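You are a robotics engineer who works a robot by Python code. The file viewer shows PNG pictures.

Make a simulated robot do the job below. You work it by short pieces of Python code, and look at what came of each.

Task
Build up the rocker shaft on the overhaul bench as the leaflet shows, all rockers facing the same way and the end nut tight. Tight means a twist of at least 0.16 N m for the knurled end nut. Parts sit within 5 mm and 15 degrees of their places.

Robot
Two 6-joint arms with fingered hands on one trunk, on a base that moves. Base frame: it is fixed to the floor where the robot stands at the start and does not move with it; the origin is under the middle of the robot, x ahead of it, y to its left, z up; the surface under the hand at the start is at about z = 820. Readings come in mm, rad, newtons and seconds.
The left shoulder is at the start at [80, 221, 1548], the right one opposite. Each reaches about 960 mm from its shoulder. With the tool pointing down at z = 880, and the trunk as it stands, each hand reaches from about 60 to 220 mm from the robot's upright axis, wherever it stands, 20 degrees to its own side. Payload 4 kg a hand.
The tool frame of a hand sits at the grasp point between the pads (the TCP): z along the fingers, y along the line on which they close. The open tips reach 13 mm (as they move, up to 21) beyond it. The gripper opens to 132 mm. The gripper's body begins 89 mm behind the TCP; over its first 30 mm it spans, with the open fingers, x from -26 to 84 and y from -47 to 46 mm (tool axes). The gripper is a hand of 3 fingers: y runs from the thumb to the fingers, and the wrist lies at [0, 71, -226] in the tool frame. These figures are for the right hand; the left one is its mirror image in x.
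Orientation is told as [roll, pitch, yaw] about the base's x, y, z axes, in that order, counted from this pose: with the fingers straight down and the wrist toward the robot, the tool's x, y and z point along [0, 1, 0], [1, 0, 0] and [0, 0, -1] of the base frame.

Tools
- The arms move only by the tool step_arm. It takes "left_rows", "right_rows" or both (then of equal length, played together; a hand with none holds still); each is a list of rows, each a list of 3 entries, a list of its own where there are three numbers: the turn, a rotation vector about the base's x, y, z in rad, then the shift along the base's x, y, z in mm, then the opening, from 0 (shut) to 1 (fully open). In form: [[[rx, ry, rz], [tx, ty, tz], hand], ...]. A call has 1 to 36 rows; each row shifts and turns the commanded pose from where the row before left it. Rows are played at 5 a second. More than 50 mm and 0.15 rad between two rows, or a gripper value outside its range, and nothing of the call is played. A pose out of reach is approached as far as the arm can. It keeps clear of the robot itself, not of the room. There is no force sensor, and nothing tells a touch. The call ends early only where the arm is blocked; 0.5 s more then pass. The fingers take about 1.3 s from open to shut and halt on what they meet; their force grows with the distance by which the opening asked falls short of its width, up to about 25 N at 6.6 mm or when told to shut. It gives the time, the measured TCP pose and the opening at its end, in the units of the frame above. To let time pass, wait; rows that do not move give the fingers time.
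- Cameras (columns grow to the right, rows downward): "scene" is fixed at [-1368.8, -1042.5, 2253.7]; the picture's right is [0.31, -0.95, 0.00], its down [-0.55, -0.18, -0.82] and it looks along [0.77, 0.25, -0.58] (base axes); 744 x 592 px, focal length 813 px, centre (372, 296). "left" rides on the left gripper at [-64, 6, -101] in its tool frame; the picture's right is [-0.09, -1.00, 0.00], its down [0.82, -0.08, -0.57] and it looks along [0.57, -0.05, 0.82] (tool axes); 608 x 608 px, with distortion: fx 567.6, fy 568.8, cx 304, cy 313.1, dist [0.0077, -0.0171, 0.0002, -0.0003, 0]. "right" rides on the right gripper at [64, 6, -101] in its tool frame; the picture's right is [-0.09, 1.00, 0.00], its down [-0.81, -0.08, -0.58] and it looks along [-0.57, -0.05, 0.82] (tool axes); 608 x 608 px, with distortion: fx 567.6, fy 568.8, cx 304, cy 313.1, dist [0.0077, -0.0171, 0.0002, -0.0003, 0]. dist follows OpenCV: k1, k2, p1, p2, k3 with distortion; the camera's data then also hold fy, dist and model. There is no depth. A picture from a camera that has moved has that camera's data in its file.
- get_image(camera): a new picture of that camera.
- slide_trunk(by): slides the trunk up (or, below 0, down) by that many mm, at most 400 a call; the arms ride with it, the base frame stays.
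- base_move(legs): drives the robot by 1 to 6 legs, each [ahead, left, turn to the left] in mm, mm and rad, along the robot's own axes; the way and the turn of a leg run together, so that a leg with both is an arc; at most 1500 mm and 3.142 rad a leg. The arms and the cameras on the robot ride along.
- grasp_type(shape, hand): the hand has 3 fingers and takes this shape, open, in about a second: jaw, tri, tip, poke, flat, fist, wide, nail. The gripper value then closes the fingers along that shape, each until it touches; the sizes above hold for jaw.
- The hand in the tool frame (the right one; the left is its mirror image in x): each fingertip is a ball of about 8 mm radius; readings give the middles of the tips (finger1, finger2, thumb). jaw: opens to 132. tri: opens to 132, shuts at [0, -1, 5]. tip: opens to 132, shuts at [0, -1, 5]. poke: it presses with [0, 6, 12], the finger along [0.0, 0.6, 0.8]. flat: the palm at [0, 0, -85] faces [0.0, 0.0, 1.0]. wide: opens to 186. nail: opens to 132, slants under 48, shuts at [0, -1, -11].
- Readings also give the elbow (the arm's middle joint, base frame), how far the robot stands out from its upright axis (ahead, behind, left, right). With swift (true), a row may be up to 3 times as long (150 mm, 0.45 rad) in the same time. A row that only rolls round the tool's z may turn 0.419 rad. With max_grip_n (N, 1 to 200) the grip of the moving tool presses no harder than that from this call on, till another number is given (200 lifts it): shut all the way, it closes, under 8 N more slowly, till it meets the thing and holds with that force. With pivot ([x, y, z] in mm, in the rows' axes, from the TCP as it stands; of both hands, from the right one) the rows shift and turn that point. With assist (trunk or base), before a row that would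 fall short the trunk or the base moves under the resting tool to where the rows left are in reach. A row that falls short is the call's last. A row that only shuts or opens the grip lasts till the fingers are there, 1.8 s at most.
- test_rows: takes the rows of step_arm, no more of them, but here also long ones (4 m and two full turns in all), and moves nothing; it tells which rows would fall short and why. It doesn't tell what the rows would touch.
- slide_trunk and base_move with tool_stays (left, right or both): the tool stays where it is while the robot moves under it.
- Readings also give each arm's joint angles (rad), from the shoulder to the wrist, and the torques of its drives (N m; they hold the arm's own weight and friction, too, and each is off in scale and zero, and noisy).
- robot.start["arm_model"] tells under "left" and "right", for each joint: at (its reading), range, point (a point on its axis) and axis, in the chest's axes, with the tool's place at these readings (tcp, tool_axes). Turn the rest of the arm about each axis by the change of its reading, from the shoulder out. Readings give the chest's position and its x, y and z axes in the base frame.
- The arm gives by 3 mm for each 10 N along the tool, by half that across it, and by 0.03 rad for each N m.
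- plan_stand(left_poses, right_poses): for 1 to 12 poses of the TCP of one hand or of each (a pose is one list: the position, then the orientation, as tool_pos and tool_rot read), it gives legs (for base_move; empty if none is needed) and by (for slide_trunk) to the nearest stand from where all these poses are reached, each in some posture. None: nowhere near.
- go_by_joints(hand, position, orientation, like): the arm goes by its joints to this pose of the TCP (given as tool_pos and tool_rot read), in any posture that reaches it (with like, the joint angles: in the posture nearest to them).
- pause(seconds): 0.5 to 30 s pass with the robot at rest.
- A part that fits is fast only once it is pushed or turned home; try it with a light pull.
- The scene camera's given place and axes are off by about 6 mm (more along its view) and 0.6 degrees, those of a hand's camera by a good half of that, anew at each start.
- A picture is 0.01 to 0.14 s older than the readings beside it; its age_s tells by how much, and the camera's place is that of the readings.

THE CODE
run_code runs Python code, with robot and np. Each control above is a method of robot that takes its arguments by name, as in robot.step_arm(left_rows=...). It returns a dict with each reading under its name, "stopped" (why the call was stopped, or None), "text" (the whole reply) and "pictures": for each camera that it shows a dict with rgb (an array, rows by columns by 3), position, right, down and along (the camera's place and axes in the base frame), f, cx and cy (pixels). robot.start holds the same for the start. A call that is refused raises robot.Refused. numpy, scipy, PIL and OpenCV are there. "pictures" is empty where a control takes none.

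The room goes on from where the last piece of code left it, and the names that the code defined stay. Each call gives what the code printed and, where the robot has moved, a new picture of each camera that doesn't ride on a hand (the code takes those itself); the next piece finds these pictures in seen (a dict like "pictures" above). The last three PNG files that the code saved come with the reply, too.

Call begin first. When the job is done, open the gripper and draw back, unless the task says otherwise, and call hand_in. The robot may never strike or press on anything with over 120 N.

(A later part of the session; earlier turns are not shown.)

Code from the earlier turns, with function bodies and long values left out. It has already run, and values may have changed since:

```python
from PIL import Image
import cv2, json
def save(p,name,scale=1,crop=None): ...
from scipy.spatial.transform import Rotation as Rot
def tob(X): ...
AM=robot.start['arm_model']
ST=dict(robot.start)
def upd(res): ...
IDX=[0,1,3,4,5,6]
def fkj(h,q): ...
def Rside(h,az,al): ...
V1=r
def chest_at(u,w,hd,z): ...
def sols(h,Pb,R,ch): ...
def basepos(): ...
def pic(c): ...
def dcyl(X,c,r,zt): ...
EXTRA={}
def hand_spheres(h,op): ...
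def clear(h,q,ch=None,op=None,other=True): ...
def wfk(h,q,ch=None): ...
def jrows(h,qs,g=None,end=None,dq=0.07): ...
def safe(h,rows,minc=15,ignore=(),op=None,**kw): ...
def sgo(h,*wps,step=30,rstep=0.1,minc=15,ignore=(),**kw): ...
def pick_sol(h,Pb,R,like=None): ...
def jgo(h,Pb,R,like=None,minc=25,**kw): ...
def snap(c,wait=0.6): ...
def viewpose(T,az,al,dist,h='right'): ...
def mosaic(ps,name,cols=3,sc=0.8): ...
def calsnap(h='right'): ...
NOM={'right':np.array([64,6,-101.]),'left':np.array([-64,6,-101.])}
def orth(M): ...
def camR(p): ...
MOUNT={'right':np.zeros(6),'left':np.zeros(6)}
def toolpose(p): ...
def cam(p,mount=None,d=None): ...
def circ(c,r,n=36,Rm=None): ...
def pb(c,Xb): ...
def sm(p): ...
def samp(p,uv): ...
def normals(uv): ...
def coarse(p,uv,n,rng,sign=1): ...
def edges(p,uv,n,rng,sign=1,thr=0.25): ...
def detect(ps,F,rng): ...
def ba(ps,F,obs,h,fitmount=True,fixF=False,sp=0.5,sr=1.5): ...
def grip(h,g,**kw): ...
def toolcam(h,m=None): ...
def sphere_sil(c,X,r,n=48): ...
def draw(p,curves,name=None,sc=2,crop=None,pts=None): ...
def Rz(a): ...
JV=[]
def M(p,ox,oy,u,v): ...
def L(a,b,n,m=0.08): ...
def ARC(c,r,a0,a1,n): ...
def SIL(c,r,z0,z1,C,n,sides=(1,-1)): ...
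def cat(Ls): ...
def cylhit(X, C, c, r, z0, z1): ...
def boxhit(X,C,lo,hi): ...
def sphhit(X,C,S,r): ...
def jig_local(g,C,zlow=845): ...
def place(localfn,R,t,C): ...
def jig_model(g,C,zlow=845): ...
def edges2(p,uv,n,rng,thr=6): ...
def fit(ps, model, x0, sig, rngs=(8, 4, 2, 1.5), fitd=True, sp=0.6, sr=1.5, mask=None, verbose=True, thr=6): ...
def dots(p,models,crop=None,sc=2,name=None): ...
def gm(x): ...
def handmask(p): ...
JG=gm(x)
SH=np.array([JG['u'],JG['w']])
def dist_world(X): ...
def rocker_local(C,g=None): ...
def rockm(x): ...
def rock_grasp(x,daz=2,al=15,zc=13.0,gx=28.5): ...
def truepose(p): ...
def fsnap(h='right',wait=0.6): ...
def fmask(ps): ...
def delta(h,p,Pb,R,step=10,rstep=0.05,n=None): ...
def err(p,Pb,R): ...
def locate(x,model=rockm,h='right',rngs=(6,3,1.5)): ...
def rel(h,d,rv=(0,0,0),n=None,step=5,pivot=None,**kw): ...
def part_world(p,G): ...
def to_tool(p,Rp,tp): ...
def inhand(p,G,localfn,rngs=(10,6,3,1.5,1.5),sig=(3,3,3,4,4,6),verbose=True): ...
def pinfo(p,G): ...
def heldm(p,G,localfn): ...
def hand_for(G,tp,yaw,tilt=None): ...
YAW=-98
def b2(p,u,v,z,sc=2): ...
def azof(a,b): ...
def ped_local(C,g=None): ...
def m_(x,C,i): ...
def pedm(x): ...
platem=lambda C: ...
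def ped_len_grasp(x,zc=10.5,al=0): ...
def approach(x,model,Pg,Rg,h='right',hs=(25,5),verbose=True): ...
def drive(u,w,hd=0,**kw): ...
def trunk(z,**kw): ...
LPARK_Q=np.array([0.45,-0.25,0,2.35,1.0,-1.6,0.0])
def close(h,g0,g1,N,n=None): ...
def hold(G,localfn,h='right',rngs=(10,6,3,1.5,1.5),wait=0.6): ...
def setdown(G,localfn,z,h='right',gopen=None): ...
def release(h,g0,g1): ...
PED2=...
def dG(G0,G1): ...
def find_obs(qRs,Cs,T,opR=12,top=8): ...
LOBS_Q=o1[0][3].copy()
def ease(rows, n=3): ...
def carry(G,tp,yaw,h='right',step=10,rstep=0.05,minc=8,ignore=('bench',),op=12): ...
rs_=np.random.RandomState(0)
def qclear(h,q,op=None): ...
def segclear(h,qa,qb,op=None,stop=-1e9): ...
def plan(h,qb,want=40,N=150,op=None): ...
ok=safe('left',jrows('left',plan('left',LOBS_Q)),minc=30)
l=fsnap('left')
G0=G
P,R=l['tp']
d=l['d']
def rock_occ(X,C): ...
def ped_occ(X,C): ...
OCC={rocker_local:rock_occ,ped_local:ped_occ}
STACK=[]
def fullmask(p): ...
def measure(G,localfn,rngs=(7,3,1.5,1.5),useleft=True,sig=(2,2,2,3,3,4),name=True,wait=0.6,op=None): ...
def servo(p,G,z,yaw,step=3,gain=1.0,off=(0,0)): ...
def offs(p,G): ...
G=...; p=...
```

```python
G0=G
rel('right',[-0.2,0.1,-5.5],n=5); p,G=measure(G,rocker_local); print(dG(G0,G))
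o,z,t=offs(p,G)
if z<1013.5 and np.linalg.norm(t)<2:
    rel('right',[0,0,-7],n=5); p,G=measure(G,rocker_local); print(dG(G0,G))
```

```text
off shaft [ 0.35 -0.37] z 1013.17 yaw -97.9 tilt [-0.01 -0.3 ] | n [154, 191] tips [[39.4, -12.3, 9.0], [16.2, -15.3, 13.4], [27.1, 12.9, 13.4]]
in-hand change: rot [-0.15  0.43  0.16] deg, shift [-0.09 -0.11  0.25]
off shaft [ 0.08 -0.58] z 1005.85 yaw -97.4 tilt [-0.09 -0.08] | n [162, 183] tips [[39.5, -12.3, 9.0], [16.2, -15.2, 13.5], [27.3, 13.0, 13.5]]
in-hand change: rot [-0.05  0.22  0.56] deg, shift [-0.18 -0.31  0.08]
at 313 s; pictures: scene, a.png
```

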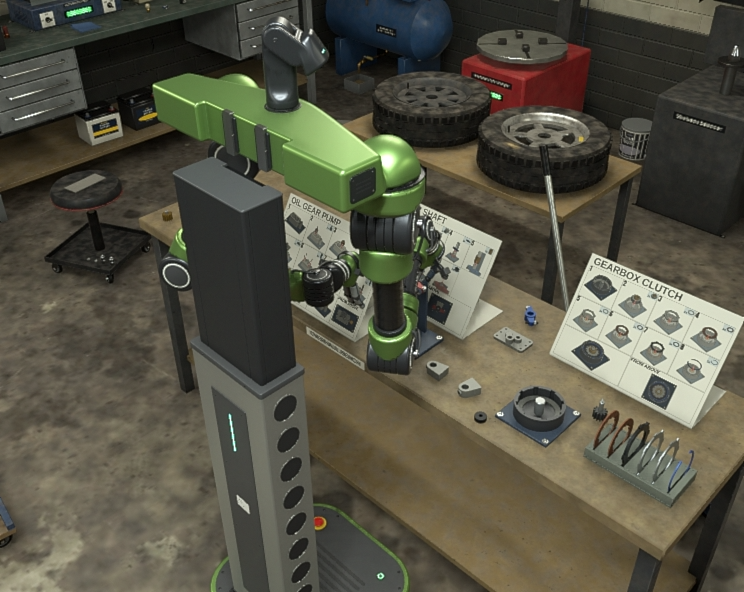

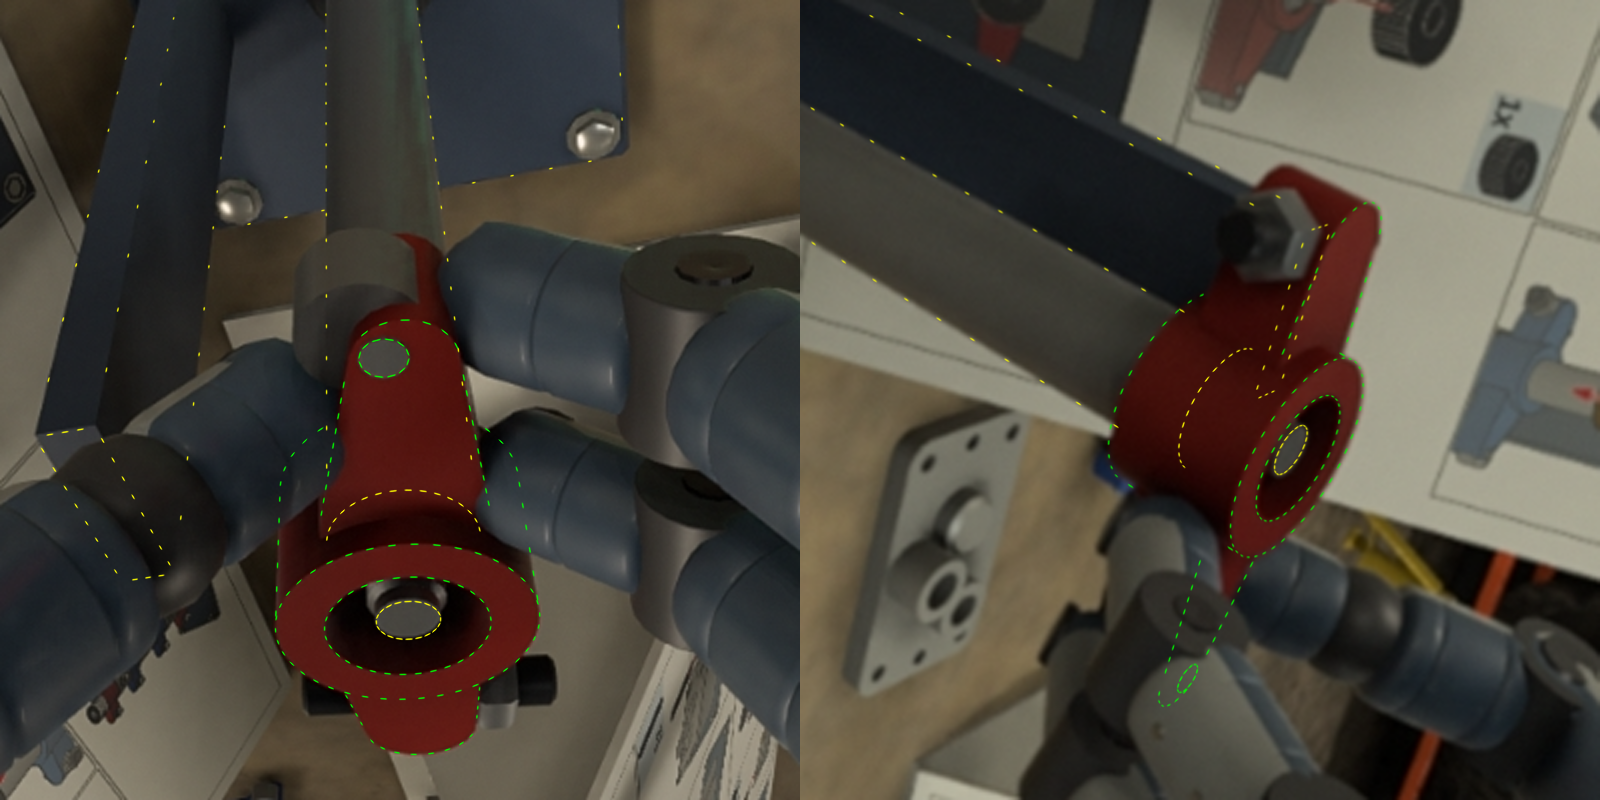

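```python
def col(x,C,i):
    ac=np.arctan2(C[1]-SH[1],C[0]-SH[0])
    X,T_=cat([ARC([SH[0],SH[1],x[0]],x[1],0,2*np.pi,40)]); return X,T_,~cylhit(X,C,SH,10.5,820,1026)
for z0 in (840,844,848): xc=fit([l,JV[0],JV[3],JV[4]],col,[z0,16],[3,2],rngs=(4,2,1.5),fitd=False,thr=3)
def slide(p,G,G0,zto,localfn,yaw,dz=20,maxrot=4):
    while True:
        o,z,t=offs(p,G)
        if z<zto+1.5: return p,G,True
        zn=max(z-dz,zto)
        # hand pose that the unloaded grip would need; correct sideways by half
        Rp0,tp0=part_world(p,G0); e=SH-tp0[:2]
        rel('right',[0.6*e[0],0.6*e[1],zn-z],step=4)
        p,G=measure(G,localfn,rngs=(4,2,1.5))
        rv=np.degrees(Rot.from_matrix(G0[0].T@G[0]).as_rotvec()); print('   ',dG(G0,G))
        if np.linalg.norm(rv[:2])>maxrot or offs(p,G)[1]>zn+4: return p,G,False
p,G,ok=slide(p,G,G0,905,rocker_local,YAW); print(ok)
```

```text
fit n 110 med px 0.45 x [845.63  15.67] sd [0.13 0.05]
fit n 109 med px 0.42 x [845.46  15.52] sd [0.13 0.05]
fit n 110 med px 0.43 x [845.5   15.53] sd [0.13 0.05]
off shaft [ 0.3  -0.25] z 986.18 yaw -98.1 tilt [-1.37  0.37] | n [160, 204] tips [[40.1, -12.9, 9.2], [15.8, -16.7, 13.8], [27.7, 12.4, 12.4]]
    in-hand change: rot [ 1.27 -0.06  0.02] deg, shift [-0.02 -0.1  -0.04]
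off shaft [ 0.2  -0.51] z 965.08 yaw -97.7 tilt [-0.51  1.19] | n [155, 194] tips [[40.1, -13.1, 9.2], [15.8, -16.8, 14.1], [26.9, 14.1, 13.7]]
    in-hand change: rot [ 0.52 -0.98  0.51] deg, shift [ 0.09 -0.35 -0.86]
off shaft [ 0.09 -0.11] z 945.23 yaw -98.6 tilt [-0.39  0.31] | n [144, 187] tips [[40.1, -12.9, 9.1], [16.6, -14.6, 13.8], [26.3, 14.0, 13.4]]
    in-hand change: rot [ 0.31 -0.09 -0.47] deg, shift [ 0.15  0.08 -0.13]
off shaft [0.19 0.1 ] z 926.81 yaw -98.7 tilt [-0.85  0.03] | n [93, 188] tips [[40.3, -12.9, 9.2], [16.8, -14.6, 13.9], [26.5, 14.0, 13.4]]
    in-hand change: rot [ 0.61  0.16 -0.65] deg, shift [-0.08  0.23 -0.04]
off shaft [-0.01  0.06] z 906.51 yaw -98.6 tilt [-0.26  0.26] | n [95, 196] tips [[40.4, -12.9, 9.4], [16.9, -14.5, 14.1], [26.7, 14.1, 13.7]]
    in-hand change: rot [ 0.44  0.14 -0.35] deg, shift [-0.19  0.02 -0.29]
off shaft [0.12 0.08] z 904.82 yaw -98.7 tilt [-0.36  0.29] | n [96, 195] tips [[40.2, -12.9, 9.3], [16.8, -14.6, 14.0], [26.5, 14.0, 13.5]]
    in-hand change: rot [ 0.36 -0.01 -0.53] deg, shift [-0.    0.1  -0.22]
True
at 326 s; pictures: scene, a.png
```

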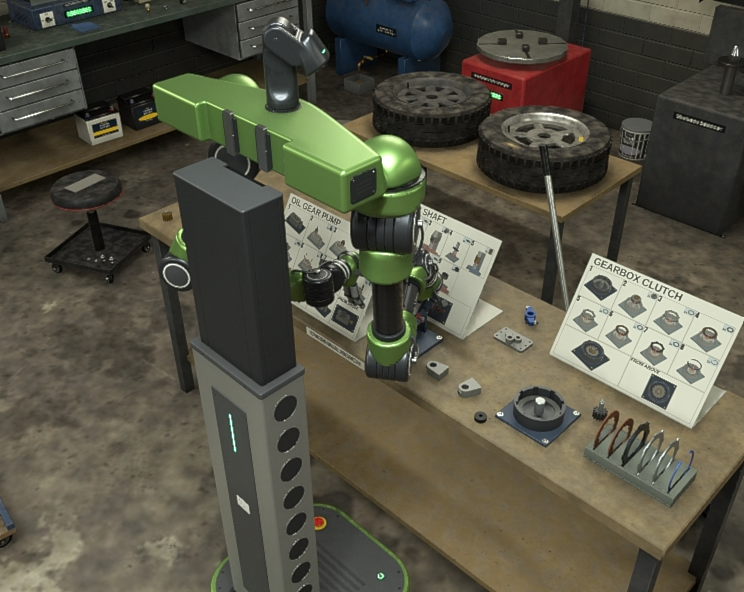

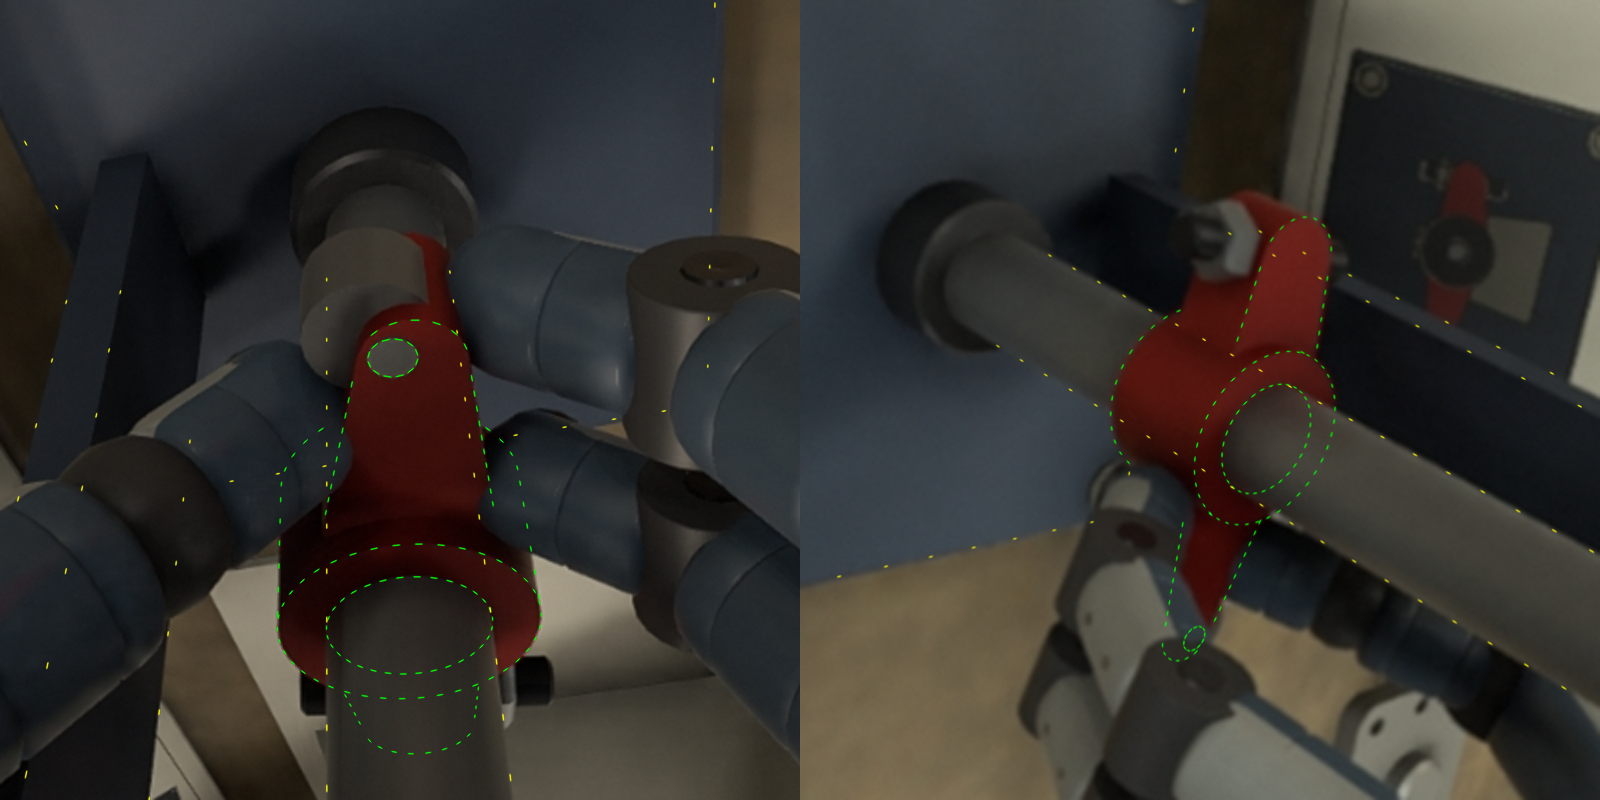

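```python
p,G,ok=slide(p,G,G0,875,rocker_local,YAW,dz=15); print(ok)
print({k:round(v,1) for k,v in clear('right',p['q'],op=12).items() if v<40})
save(p['l'],'b.png',2)
```

```text
off shaft [0.14 0.07] z 890.28 yaw -98.8 tilt [-0.79 -0.04] | n [89, 205] tips [[40.5, -12.9, 9.4], [17.0, -14.6, 14.0], [26.6, 14.0, 13.5]]
    in-hand change: rot [ 0.66  0.27 -0.71] deg, shift [-0.28  0.25 -0.12]
off shaft [0.1  0.06] z 874.67 yaw -98.4 tilt [-0.5   0.26] | n [90, 202] tips [[40.1, -11.2, 8.7], [16.9, -14.5, 14.1], [26.8, 14.0, 13.6]]
    in-hand change: rot [ 0.52  0.18 -0.23] deg, shift [-0.28 -0.01 -0.26]
True
{'shaft': 5.4, 'post': 8.5}
at 329 s; pictures: scene, a.png, b.png
```

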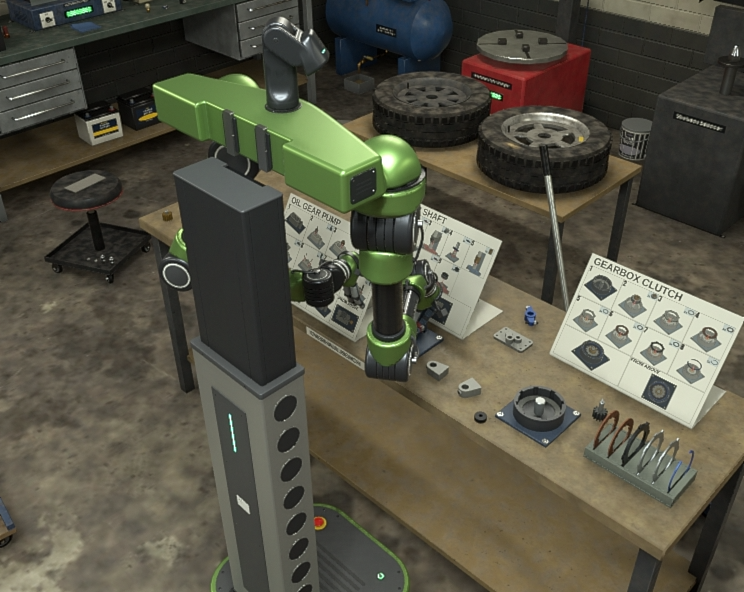

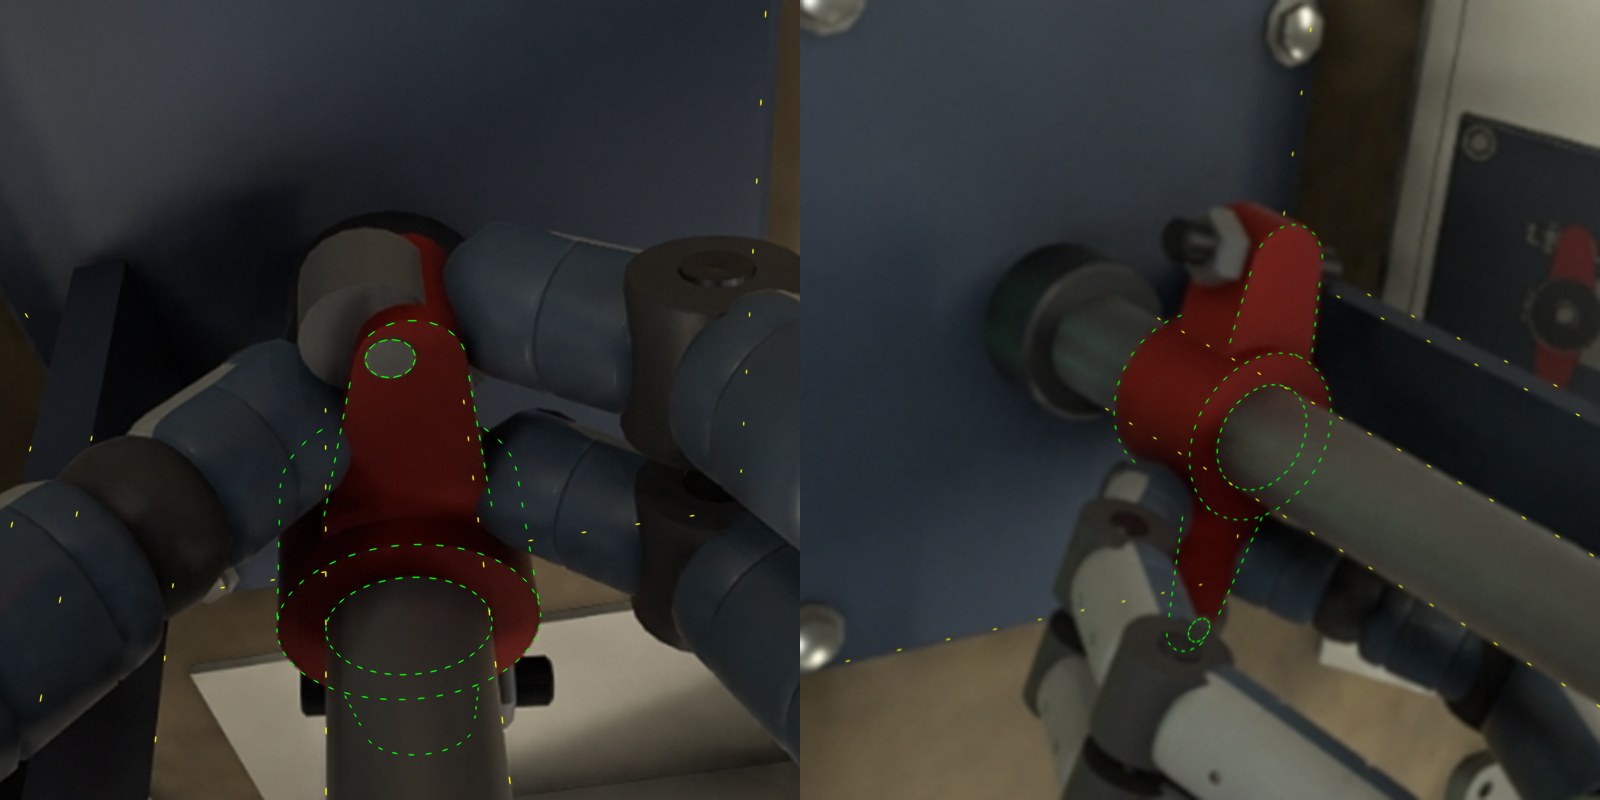

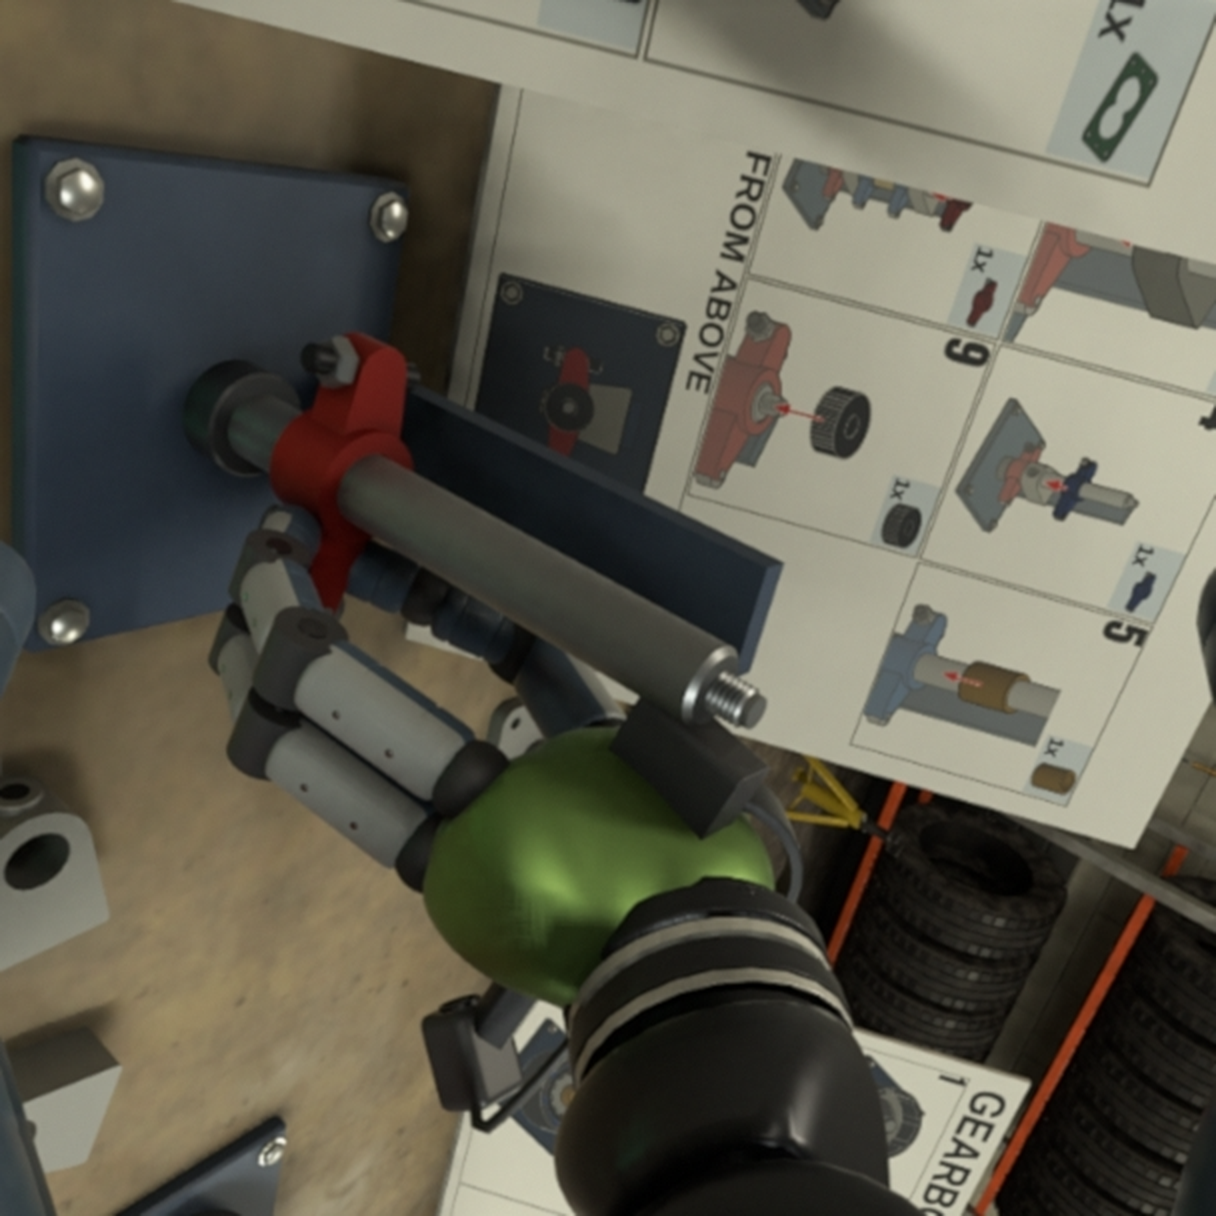

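```python
p,G,ok=slide(p,G,G0,850,rocker_local,YAW,dz=12); print(ok)
print({k:round(v,1) for k,v in clear('right',p['q'],op=12).items() if v<40})
def turn(p,G,dyaw,dz=0,n=4):
    Pt,Rt=truepose(p); piv=np.r_[SH-Pt[:2],0]
    rel('right',[0,0,dz],rv=(0,0,dyaw),n=n,pivot=piv)
if ok:
    turn(p,G,6,-1.5); p,G=measure(G,rocker_local,rngs=(4,2,1.5)); print(dG(G0,G))
    print({k:round(v,1) for k,v in clear('right',p['q'],op=12).items() if v<40})
save(p['l'],'b.png',2)
```

```text
off shaft [0.15 0.12] z 863.23 yaw -98.7 tilt [-0.7   0.18] | n [89, 215] tips [[40.2, -11.2, 8.7], [17.0, -14.6, 14.1], [27.6, 12.6, 13.8]]
    in-hand change: rot [ 0.68  0.21 -0.44] deg, shift [-0.34  0.14 -0.18]
off shaft [0.16 0.07] z 851.44 yaw -98.3 tilt [-0.46  0.15] | n [92, 215] tips [[39.5, -12.0, 8.8], [17.0, -14.7, 14.2], [26.6, 12.2, 13.2]]
    in-hand change: rot [ 0.36  0.16 -0.22] deg, shift [-0.35  0.13 -0.37]
True
{'bench': 29.6, 'shaft': 7.1, 'post': 9.7, 'jig': 16.6}
off shaft [0.05 0.09] z 848.53 yaw -92.4 tilt [-0.33 -0.07] | n [94, 227] tips [[40.3, -12.1, 9.5], [17.7, -14.8, 14.8], [27.4, 12.1, 13.9]]
in-hand change: rot [ 0.39  0.52 -0.01] deg, shift [-1.25  0.14 -0.88]
{'bench': 27.3, 'shaft': 6.7, 'post': 5.8, 'jig': 14.3}
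at 335 s; pictures: scene, a.png, b.png
```

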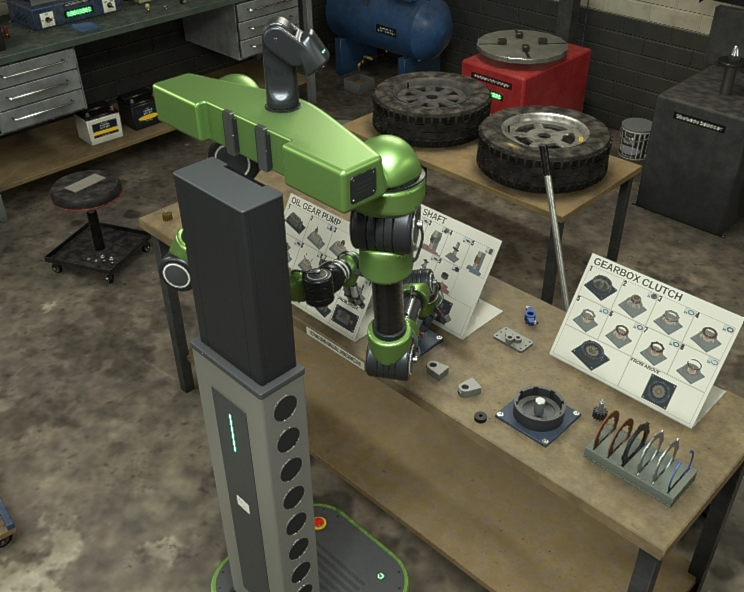

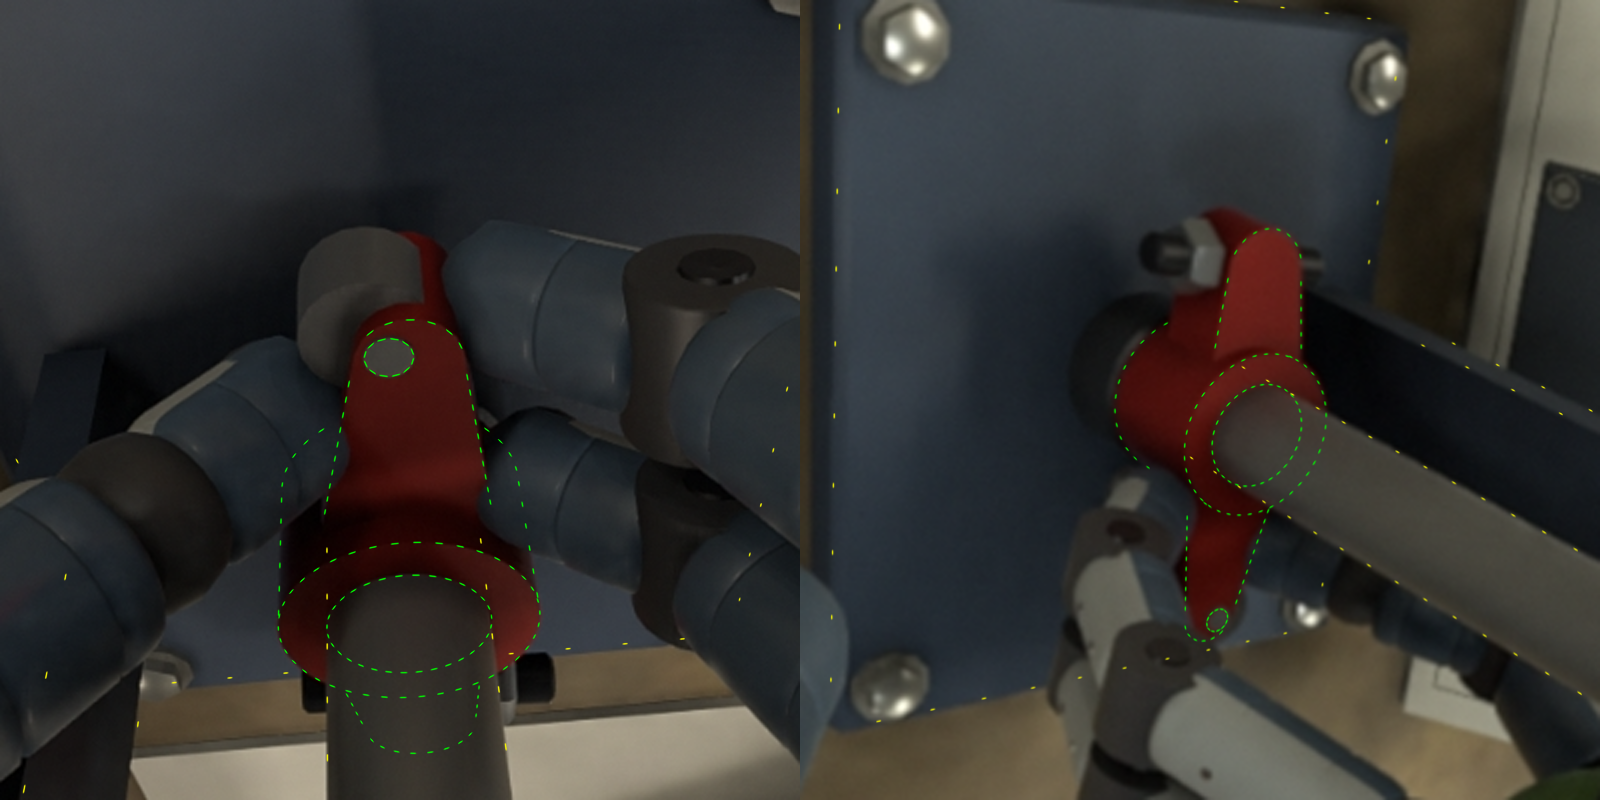

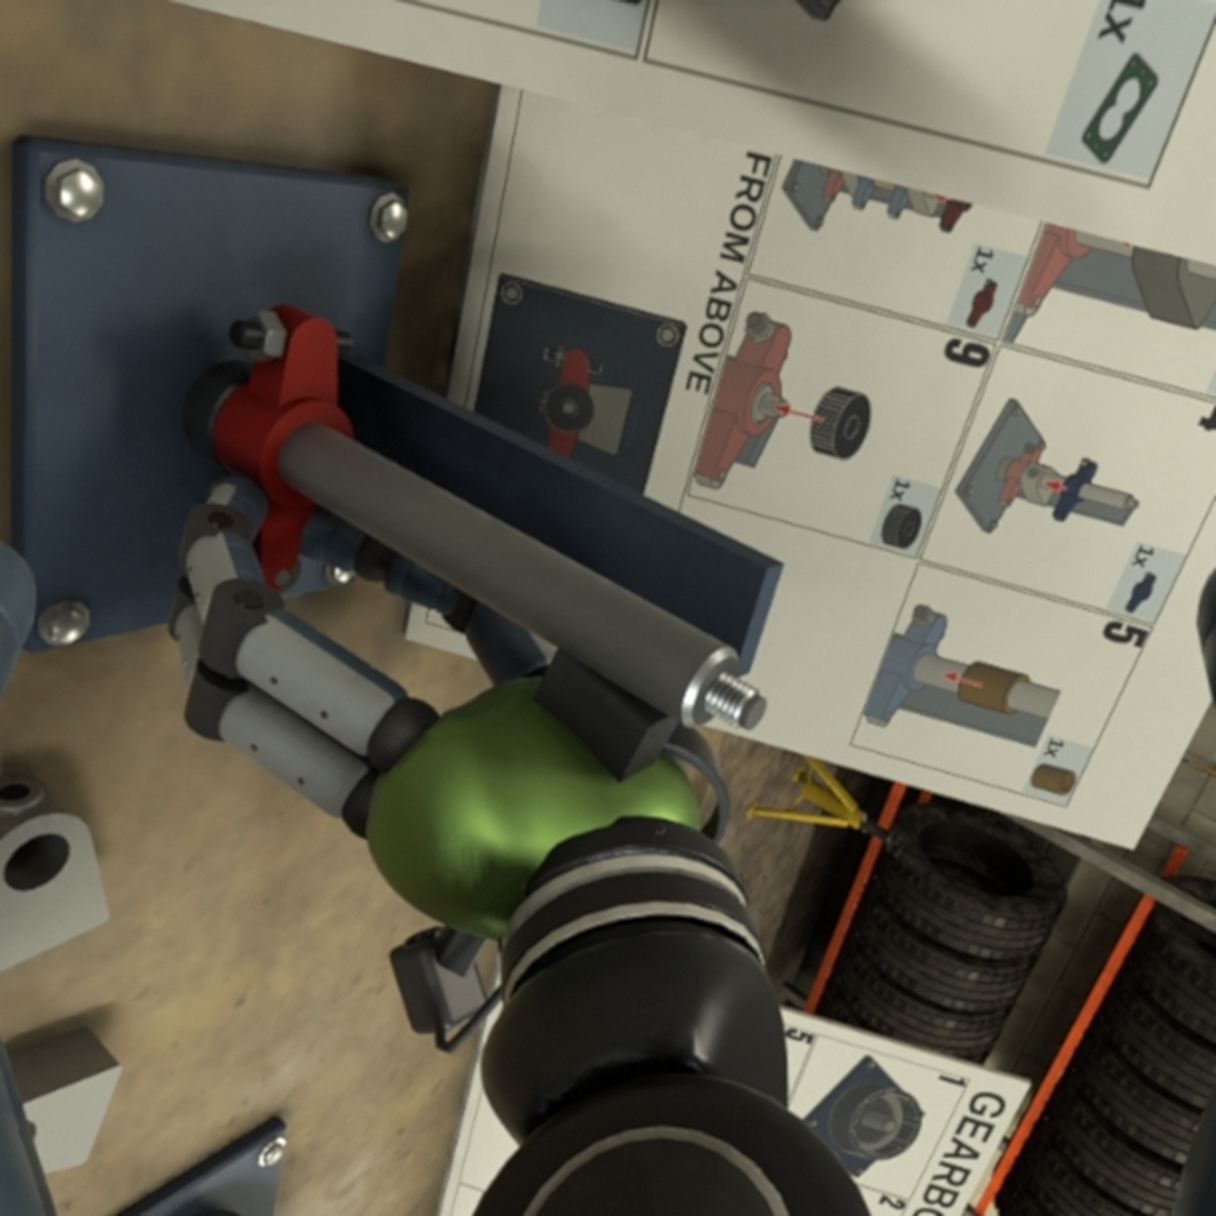

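```python
rel('right',[0,0,-2],n=2); p,G=measure(G,rocker_local,rngs=(4,2,1.5),name=False)
release('right',0.1,0.26)
upd(robot.pause(seconds=0.5))
rel('right',[0,-45,6],step=8); rel('right',[0,-15,40],step=12)
def stackfit(localfn,z,yaw,ps,sig=(.3,.3,3,.5,.5,6),zl=900,rngs=(6,3,1.5,1.5)):
    Rp=Rz(np.radians(yaw)); tp=np.array([SH[0],SH[1],z])
    def pp(x): return Rot.from_rotvec(np.radians(x[3:])).as_matrix()@Rp,tp+x[:3]
    def m(x,C,i):
        Xa,Ta,va=place(localfn,*pp(x),C); Xb,Tb,vb=jig_model(JG,C,z+26); return np.vstack([Xa,Xb]),np.vstack([Ta,Tb]),np.r_[va,vb]
    na=len(localfn(np.array([100.,0,100]))[0])
    def mask(X,C,i):
        h=np.zeros(len(X),bool)
        for q in ps:
            S,r=handmask(q) if q is ps[i] else fullmask(q); h|=sphhit(X,C,S,r-1)
        h[na:]|=OCC[localfn]((X[na:]-tp)@Rp,Rp.T@(C-tp))
        for f_,R_,t_ in STACK: h[na:]|=OCC[f_]((X[na:]-t_)@R_,R_.T@(C-t_))
        h[:na]|=cylhit(X[:na],C,SH,9.4,820,1015)|cylhit(X[:na],C,SH,5.5,820,1027)|boxhit(X[:na],C,[SH[0]+38.3,SH[1]-16,820],[SH[0]+46.5,SH[1]+17,1000.5])
        return h
    x=fit(ps,m,np.zeros(6),sig,rngs=rngs,mask=mask,verbose=False,sp=0.8,sr=2.5); Rp,tp=pp(x)
    print('seated: off %s z %.2f yaw %.1f tilt %s'%(tp[:2]-SH,tp[2],np.degrees(np.arctan2(Rp[1,0],Rp[0,0])),np.degrees(Rp[:2,2])))
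    mosaic([dots(q,[lambda C:place(localfn,Rp,tp,C)],sc=1.4) for q in ps],'a.png',len(ps),1)
    return localfn,Rp,tp
p=fsnap(); l=fsnap('left')
S1=stackfit(rocker_local,846.3,-92,[p,l])
# rectify the FROM ABOVE drawing
src=np.float32([[(527-.5)/2,(484-.5)/2],[(722-.5)/2,(466-.5)/2],[(727-.5)/2,(577-.5)/2],[(549-.5)/2,(593-.5)/2]])
dst=np.float32([[100,100],[100+122*6,100],[100+122*6,100+99*6],[100,100+99*6]])
Image.fromarray(cv2.warpPerspective(np.ascontiguousarray(V1['rgb']).astype('uint8'),cv2.getPerspectiveTransform(src,dst),(932,794),flags=cv2.INTER_CUBIC)).point(lambda v:min(255,v*2)).save('b.png')
```

```text
off shaft [-0.08  0.34] z 847.74 yaw -92.4 tilt [-0.15 -0.04] | n [97, 231] tips [[39.7, -12.1, 8.8], [17.1, -14.8, 14.2], [26.8, 12.1, 13.3]]
seated: off [-0.06  0.09] z 844.78 yaw -92.5 tilt [-0.06  0.14]
at 342 s; pictures: scene, a.png, b.png
```

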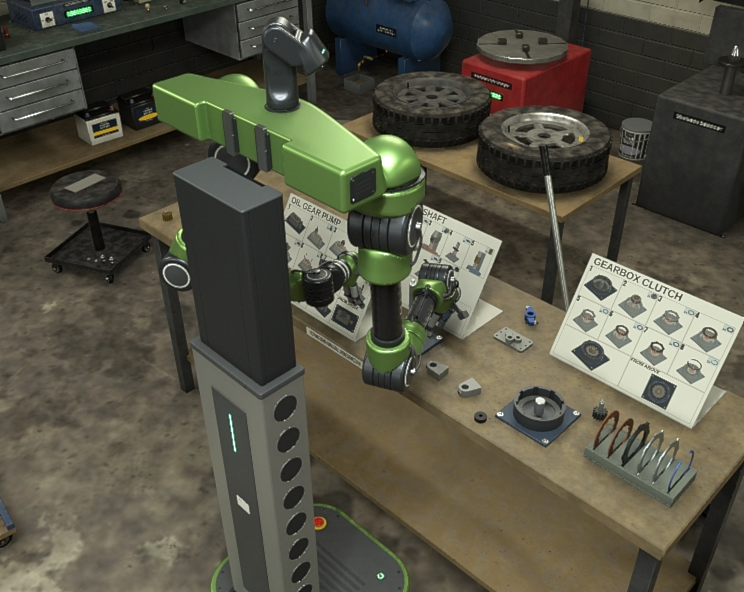

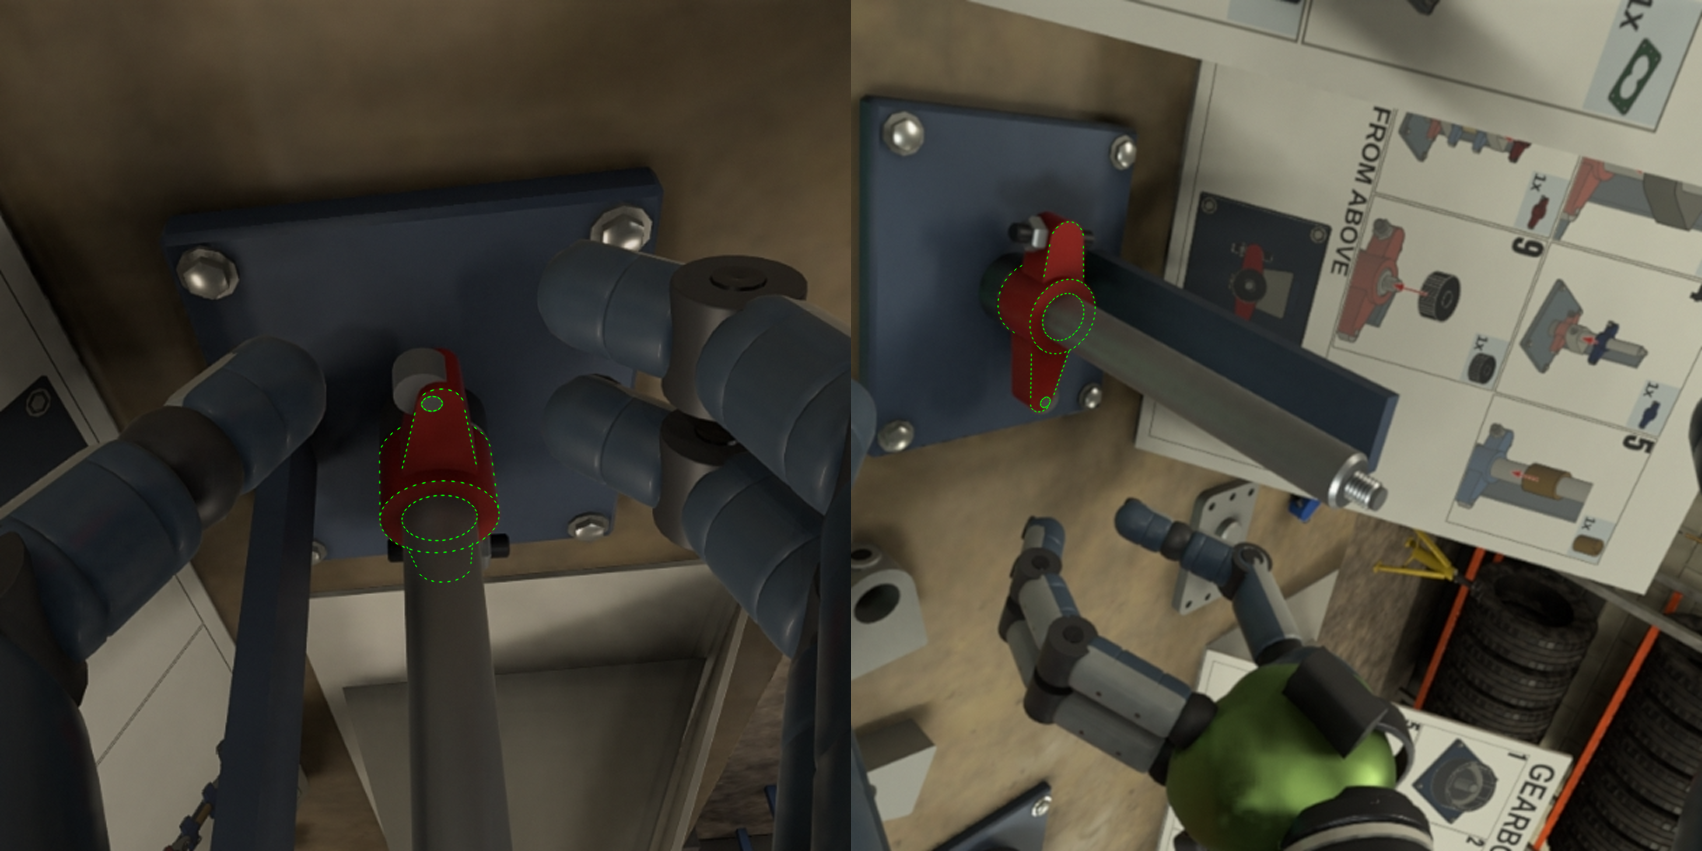

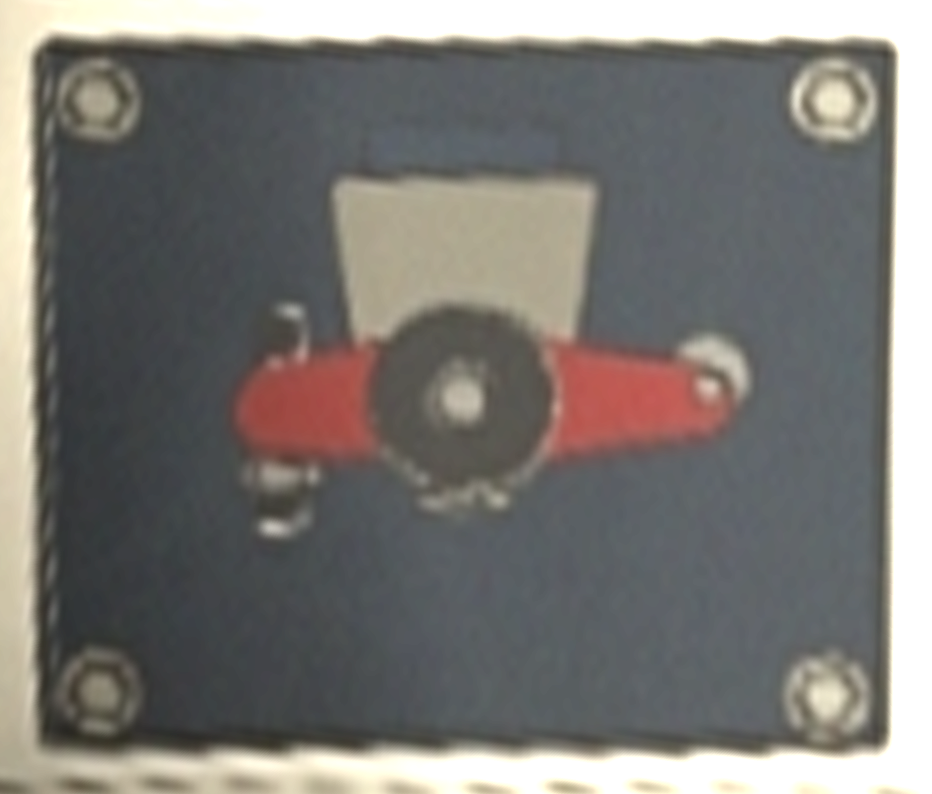

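```python
STACK.append(S1); YNOM=-87.0
def ped_grasp(x,al=27,gx=3.0,zc=13.6):
    R=Rside('right',x[3]+180,-al); mid=np.array(x[:3])+Rz(np.radians(x[3]))@[gx,0,zc]
    return mid-tob(R@[0,0,4.8]),R
poses={'pick':ped_grasp(PED2),'hi':ped_grasp([SH[0],SH[1],1040,0.7]),'lo':ped_grasp([SH[0],SH[1],867,0.7])}
for st in [(112,-409,0,1495),(112,-409,0,1580),(60,-370,0,1548),(60,-370,0,1580),(60,-300,0,1560),(100,-300,0,1560),(100,-250,0,1540)]:
    ch=chest_at(*st); print(st)
    for n,(Pb,R) in poses.items():
        print('   ',n,[(np.round(q[IDX],2).tolist(),round(m,2),{k:round(v) for k,v in clear('right',q,ch,op=34,other=False).items() if v<30}) for q,m in sols('right',Pb+[0,0,3],R,ch) if q[5]<0])
```

```text
(112, -409, 0, 1495)
    pick [([-0.47, -0.2, 1.65, -0.79, -1.68, -0.63], 0.33, {'bench': -1})]
    hi []
    lo [([-0.86, 0.26, 1.25, -0.78, -1.79, -0.62], 0.22, {'shaft': 7, 'post': 18})]
(112, -409, 0, 1580)
    pick [([-0.47, -0.12, 1.3, -0.78, -1.49, -0.45], 0.51, {'bench': -1})]
    hi [([-0.86, 0.26, 1.52, -0.84, -1.97, -0.81], 0.04, {'shaft': 22})]
    lo [([-0.86, 0.36, 0.86, -0.75, -1.57, -0.41], 0.44, {'shaft': 7, 'post': 18})]
(60, -370, 0, 1548)
    pick [([-0.29, -0.07, 1.35, -0.82, -1.44, -0.64], 0.56, {'bench': -1})]
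    hi [([-0.73, 0.29, 1.57, -0.86, -1.93, -0.97], 0.08, {'shaft': 22})]
    lo [([-0.73, 0.34, 0.99, -0.79, -1.56, -0.58], 0.45, {'shaft': 7, 'post': 18})]
(60, -370, 0, 1580)
    pick [([-0.29, -0.02, 1.21, -0.84, -1.37, -0.56], 0.64, {'bench': -1})]
    hi [([-0.73, 0.28, 1.49, -0.84, -1.87, -0.9], 0.14, {'shaft': 22})]
    lo [([-0.73, 0.39, 0.8, -0.8, -1.47, -0.48], 0.54, {'shaft': 7, 'post': 18})]
(60, -300, 0, 1560)
    pick [([-0.08, -0.09, 1.34, -0.86, -1.27, -0.75], 0.74, {'bench': -1})]
    hi [([-0.61, 0.17, 1.69, -0.85, -1.84, -1.06], 0.16, {'shaft': 22})]
    lo [([-0.61, 0.21, 1.14, -0.81, -1.49, -0.67], 0.52, {'shaft': 7, 'post': 18})]
(100, -300, 0, 1560)
    pick [([-0.09, -0.19, 1.44, -0.86, -1.27, -0.74], 0.73, {'bench': 0})]
    hi [([-0.66, 0.09, 1.8, -0.86, -1.9, -1.04], 0.11, {'shaft': 22})]
    lo [([-0.67, 0.11, 1.26, -0.8, -1.55, -0.65], 0.46, {'shaft': 7, 'post': 18})]
(100, -250, 0, 1540)
    pick [([0.09, -0.21, 1.52, -0.86, -1.18, -0.9], 0.83, {'bench': -1})]
    hi [([-0.56, 0.03, 1.93, -0.87, -1.87, -1.16], 0.14, {'shaft': 22})]
    lo [([-0.56, 0.01, 1.44, -0.82, -1.53, -0.78], 0.48, {'shaft': 7, 'post': 18})]
at 342 s; pictures: none, as the robot has not moved
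```

```python
ok=sgo('right',([590,-520,940],Rside('right',240,-15)))
trunk(1570)
ok=safe('left',jrows('left',plan('left',LPARK_Q)),minc=25); print(ok)
if ok:
    drive(60,-320)
    like=np.array([-.6,.2,0,1.6,-.85,-1.8,-1.0])
    qs=[pick_sol('right',*poses[k],like) for k in ('hi','lo')]
    o2=find_obs(qs,[(640,-60,1290),(600,-70,1270),(660,-100,1260)],(SH[0],SH[1],1020),opR=34)
    print(ST['left_joint angles'])
```

```text
right n 6 q [-0.29 -0.16  1.96 -0.37 -1.16 -2.19] err 0.0 mar 0.45 jump 0.08 {}
chest [-81.7, -416.0, 1568.9] None
plan clearance 69 via 1
left n 37 q [ 0.45 -0.25  2.35  1.   -1.6  -0.  ] err 0.0 mar 0.22 jump 0.07 {}
True
base [  60.  -319.1    0.3] None
83 (600, -70, 1270) -150 [ 0.1   0.01  2.19  0.6  -1.28  2.7 ] 0.3 [ 118.  226. -374.]
78 (640, -60, 1290) -150 [ 0.15  0.15  2.09  0.74 -1.41  2.59] 0.41 [ 168.  236. -365.]
56 (640, -60, 1290) -120 [ 0.28  0.09  2.01  1.24 -1.42  1.99] 0.56 [ 143.  242. -370.]
50 (600, -70, 1270) -120 [ 0.24 -0.07  2.13  1.16 -1.25  2.01] 0.44 [  86.  224. -377.]
50 (640, -60, 1290) -90 [ 0.37  0.14  1.79  1.61 -1.68  1.45] 0.33 [ 160.  254. -365.]
43 (660, -100, 1260) -150 [ 0.07  0.16  1.99  0.76 -1.35  2.5 ] 0.5 [ 171.  229. -364.]
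32 (600, -70, 1270) -90 [ 0.36 -0.03  1.93  1.57 -1.53  1.42] 0.48 [ 101.  231. -376.]
31 (660, -100, 1260) -90 [ 0.28  0.18  1.65  1.6  -1.7   1.35] 0.31 [ 177.  251. -361.]
[0.459, -0.258, 0.0, 2.36, 1.005, -1.606, -0.003]
at 356 s; pictures: scene
```

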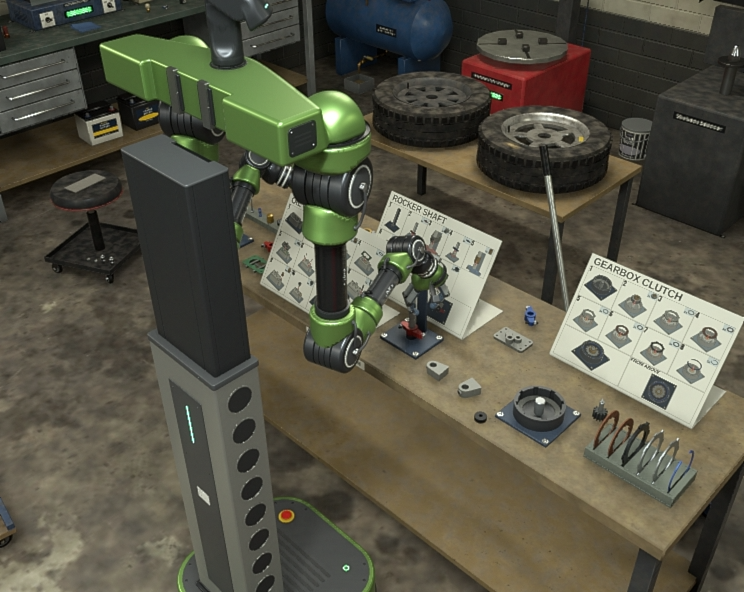

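```python
print({k:round(v) for k,v in clear('right',np.array(ST['right_joint angles'])).items() if v<100})
_drive=drive; _trunk=trunk
def ride_clear(a,b,n=14):
    D={}
    for t in np.linspace(0,1,n):
        ch=chest_at(*(np.array(a)*(1-t)+np.array(b)*t))
        for h in ('left','right'):
            for k,v in clear(h,np.array(ST[h+'_joint angles']),ch,other=False).items(): D[h[0]+':'+k]=min(D.get(h[0]+':'+k,1e9),v)
    return D
def drive(u,w,hd=0,minc=35):
    b=list(basepos())+[ST['chest position'][2]]; m=[u,w,b[2],b[3]]
    D=ride_clear(b,m); D2=ride_clear(m,[u,w,hd,b[3]]); D={k:min(v,D2[k]) for k,v in D.items()}
    print({k:round(v) for k,v in D.items() if v<80})
    if min(D.values())<minc: print('drive refused'); return False
    _drive(u,w,hd); return True
def trunk(z,minc=25):
    b=list(basepos())+[ST['chest position'][2]]; D=ride_clear(b,b[:3]+[z],6)
    if min(D.values())<minc and z<b[3]: print('trunk refused',{k:round(v) for k,v in D.items() if v<80}); return False
    _trunk(z); return True
LOBS2_Q=o2[2][3].copy()
ok=safe('left',jrows('left',plan('left',LOBS2_Q)),minc=25)
l=fsnap('left'); 
grip('right',0.42)
Pg,Rg=ped_grasp(PED2)
EXTRA['ped1']=((543,-485),32,844); EXTRA['nut']=((489,-681),17,835)
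ok=sgo('right',([520,-560,960],Rside('right',200,-20)),(Pg+[-10,0,70],Rg),(Pg+[0,0,28],Rg),op=56)
p=fsnap(); PED2=fit([p],lambda x,C,i:pedm(x)(C),PED2,[1,1,.3,3],mask=fmask([p]))
dots(p,[pedm(PED2)],name='a.png'); dots(l,[lambda C:jig_model(JG,C)],name='b.png')
```

```text
{'shaft': 85}
plan clearance 54 via 0
left n 29 q [ 0.28  0.09  2.01  1.24 -1.42  1.99] err 0.0 mar 0.22 jump 0.07 {'gp': 53}
right n 17 q [-0.14 -0.12  1.44 -0.84 -1.35 -0.76] err 0.0 mar 0.57 jump 0.12 {'ped1': 21, 'bench': 28, 'nut': 37}
fit n 107 med px 0.18 x [ 530.09 -591.24  819.57  -16.74] sd [0.52 0.52 0.27 0.13]
at 369 s; pictures: scene, a.png, b.png
```

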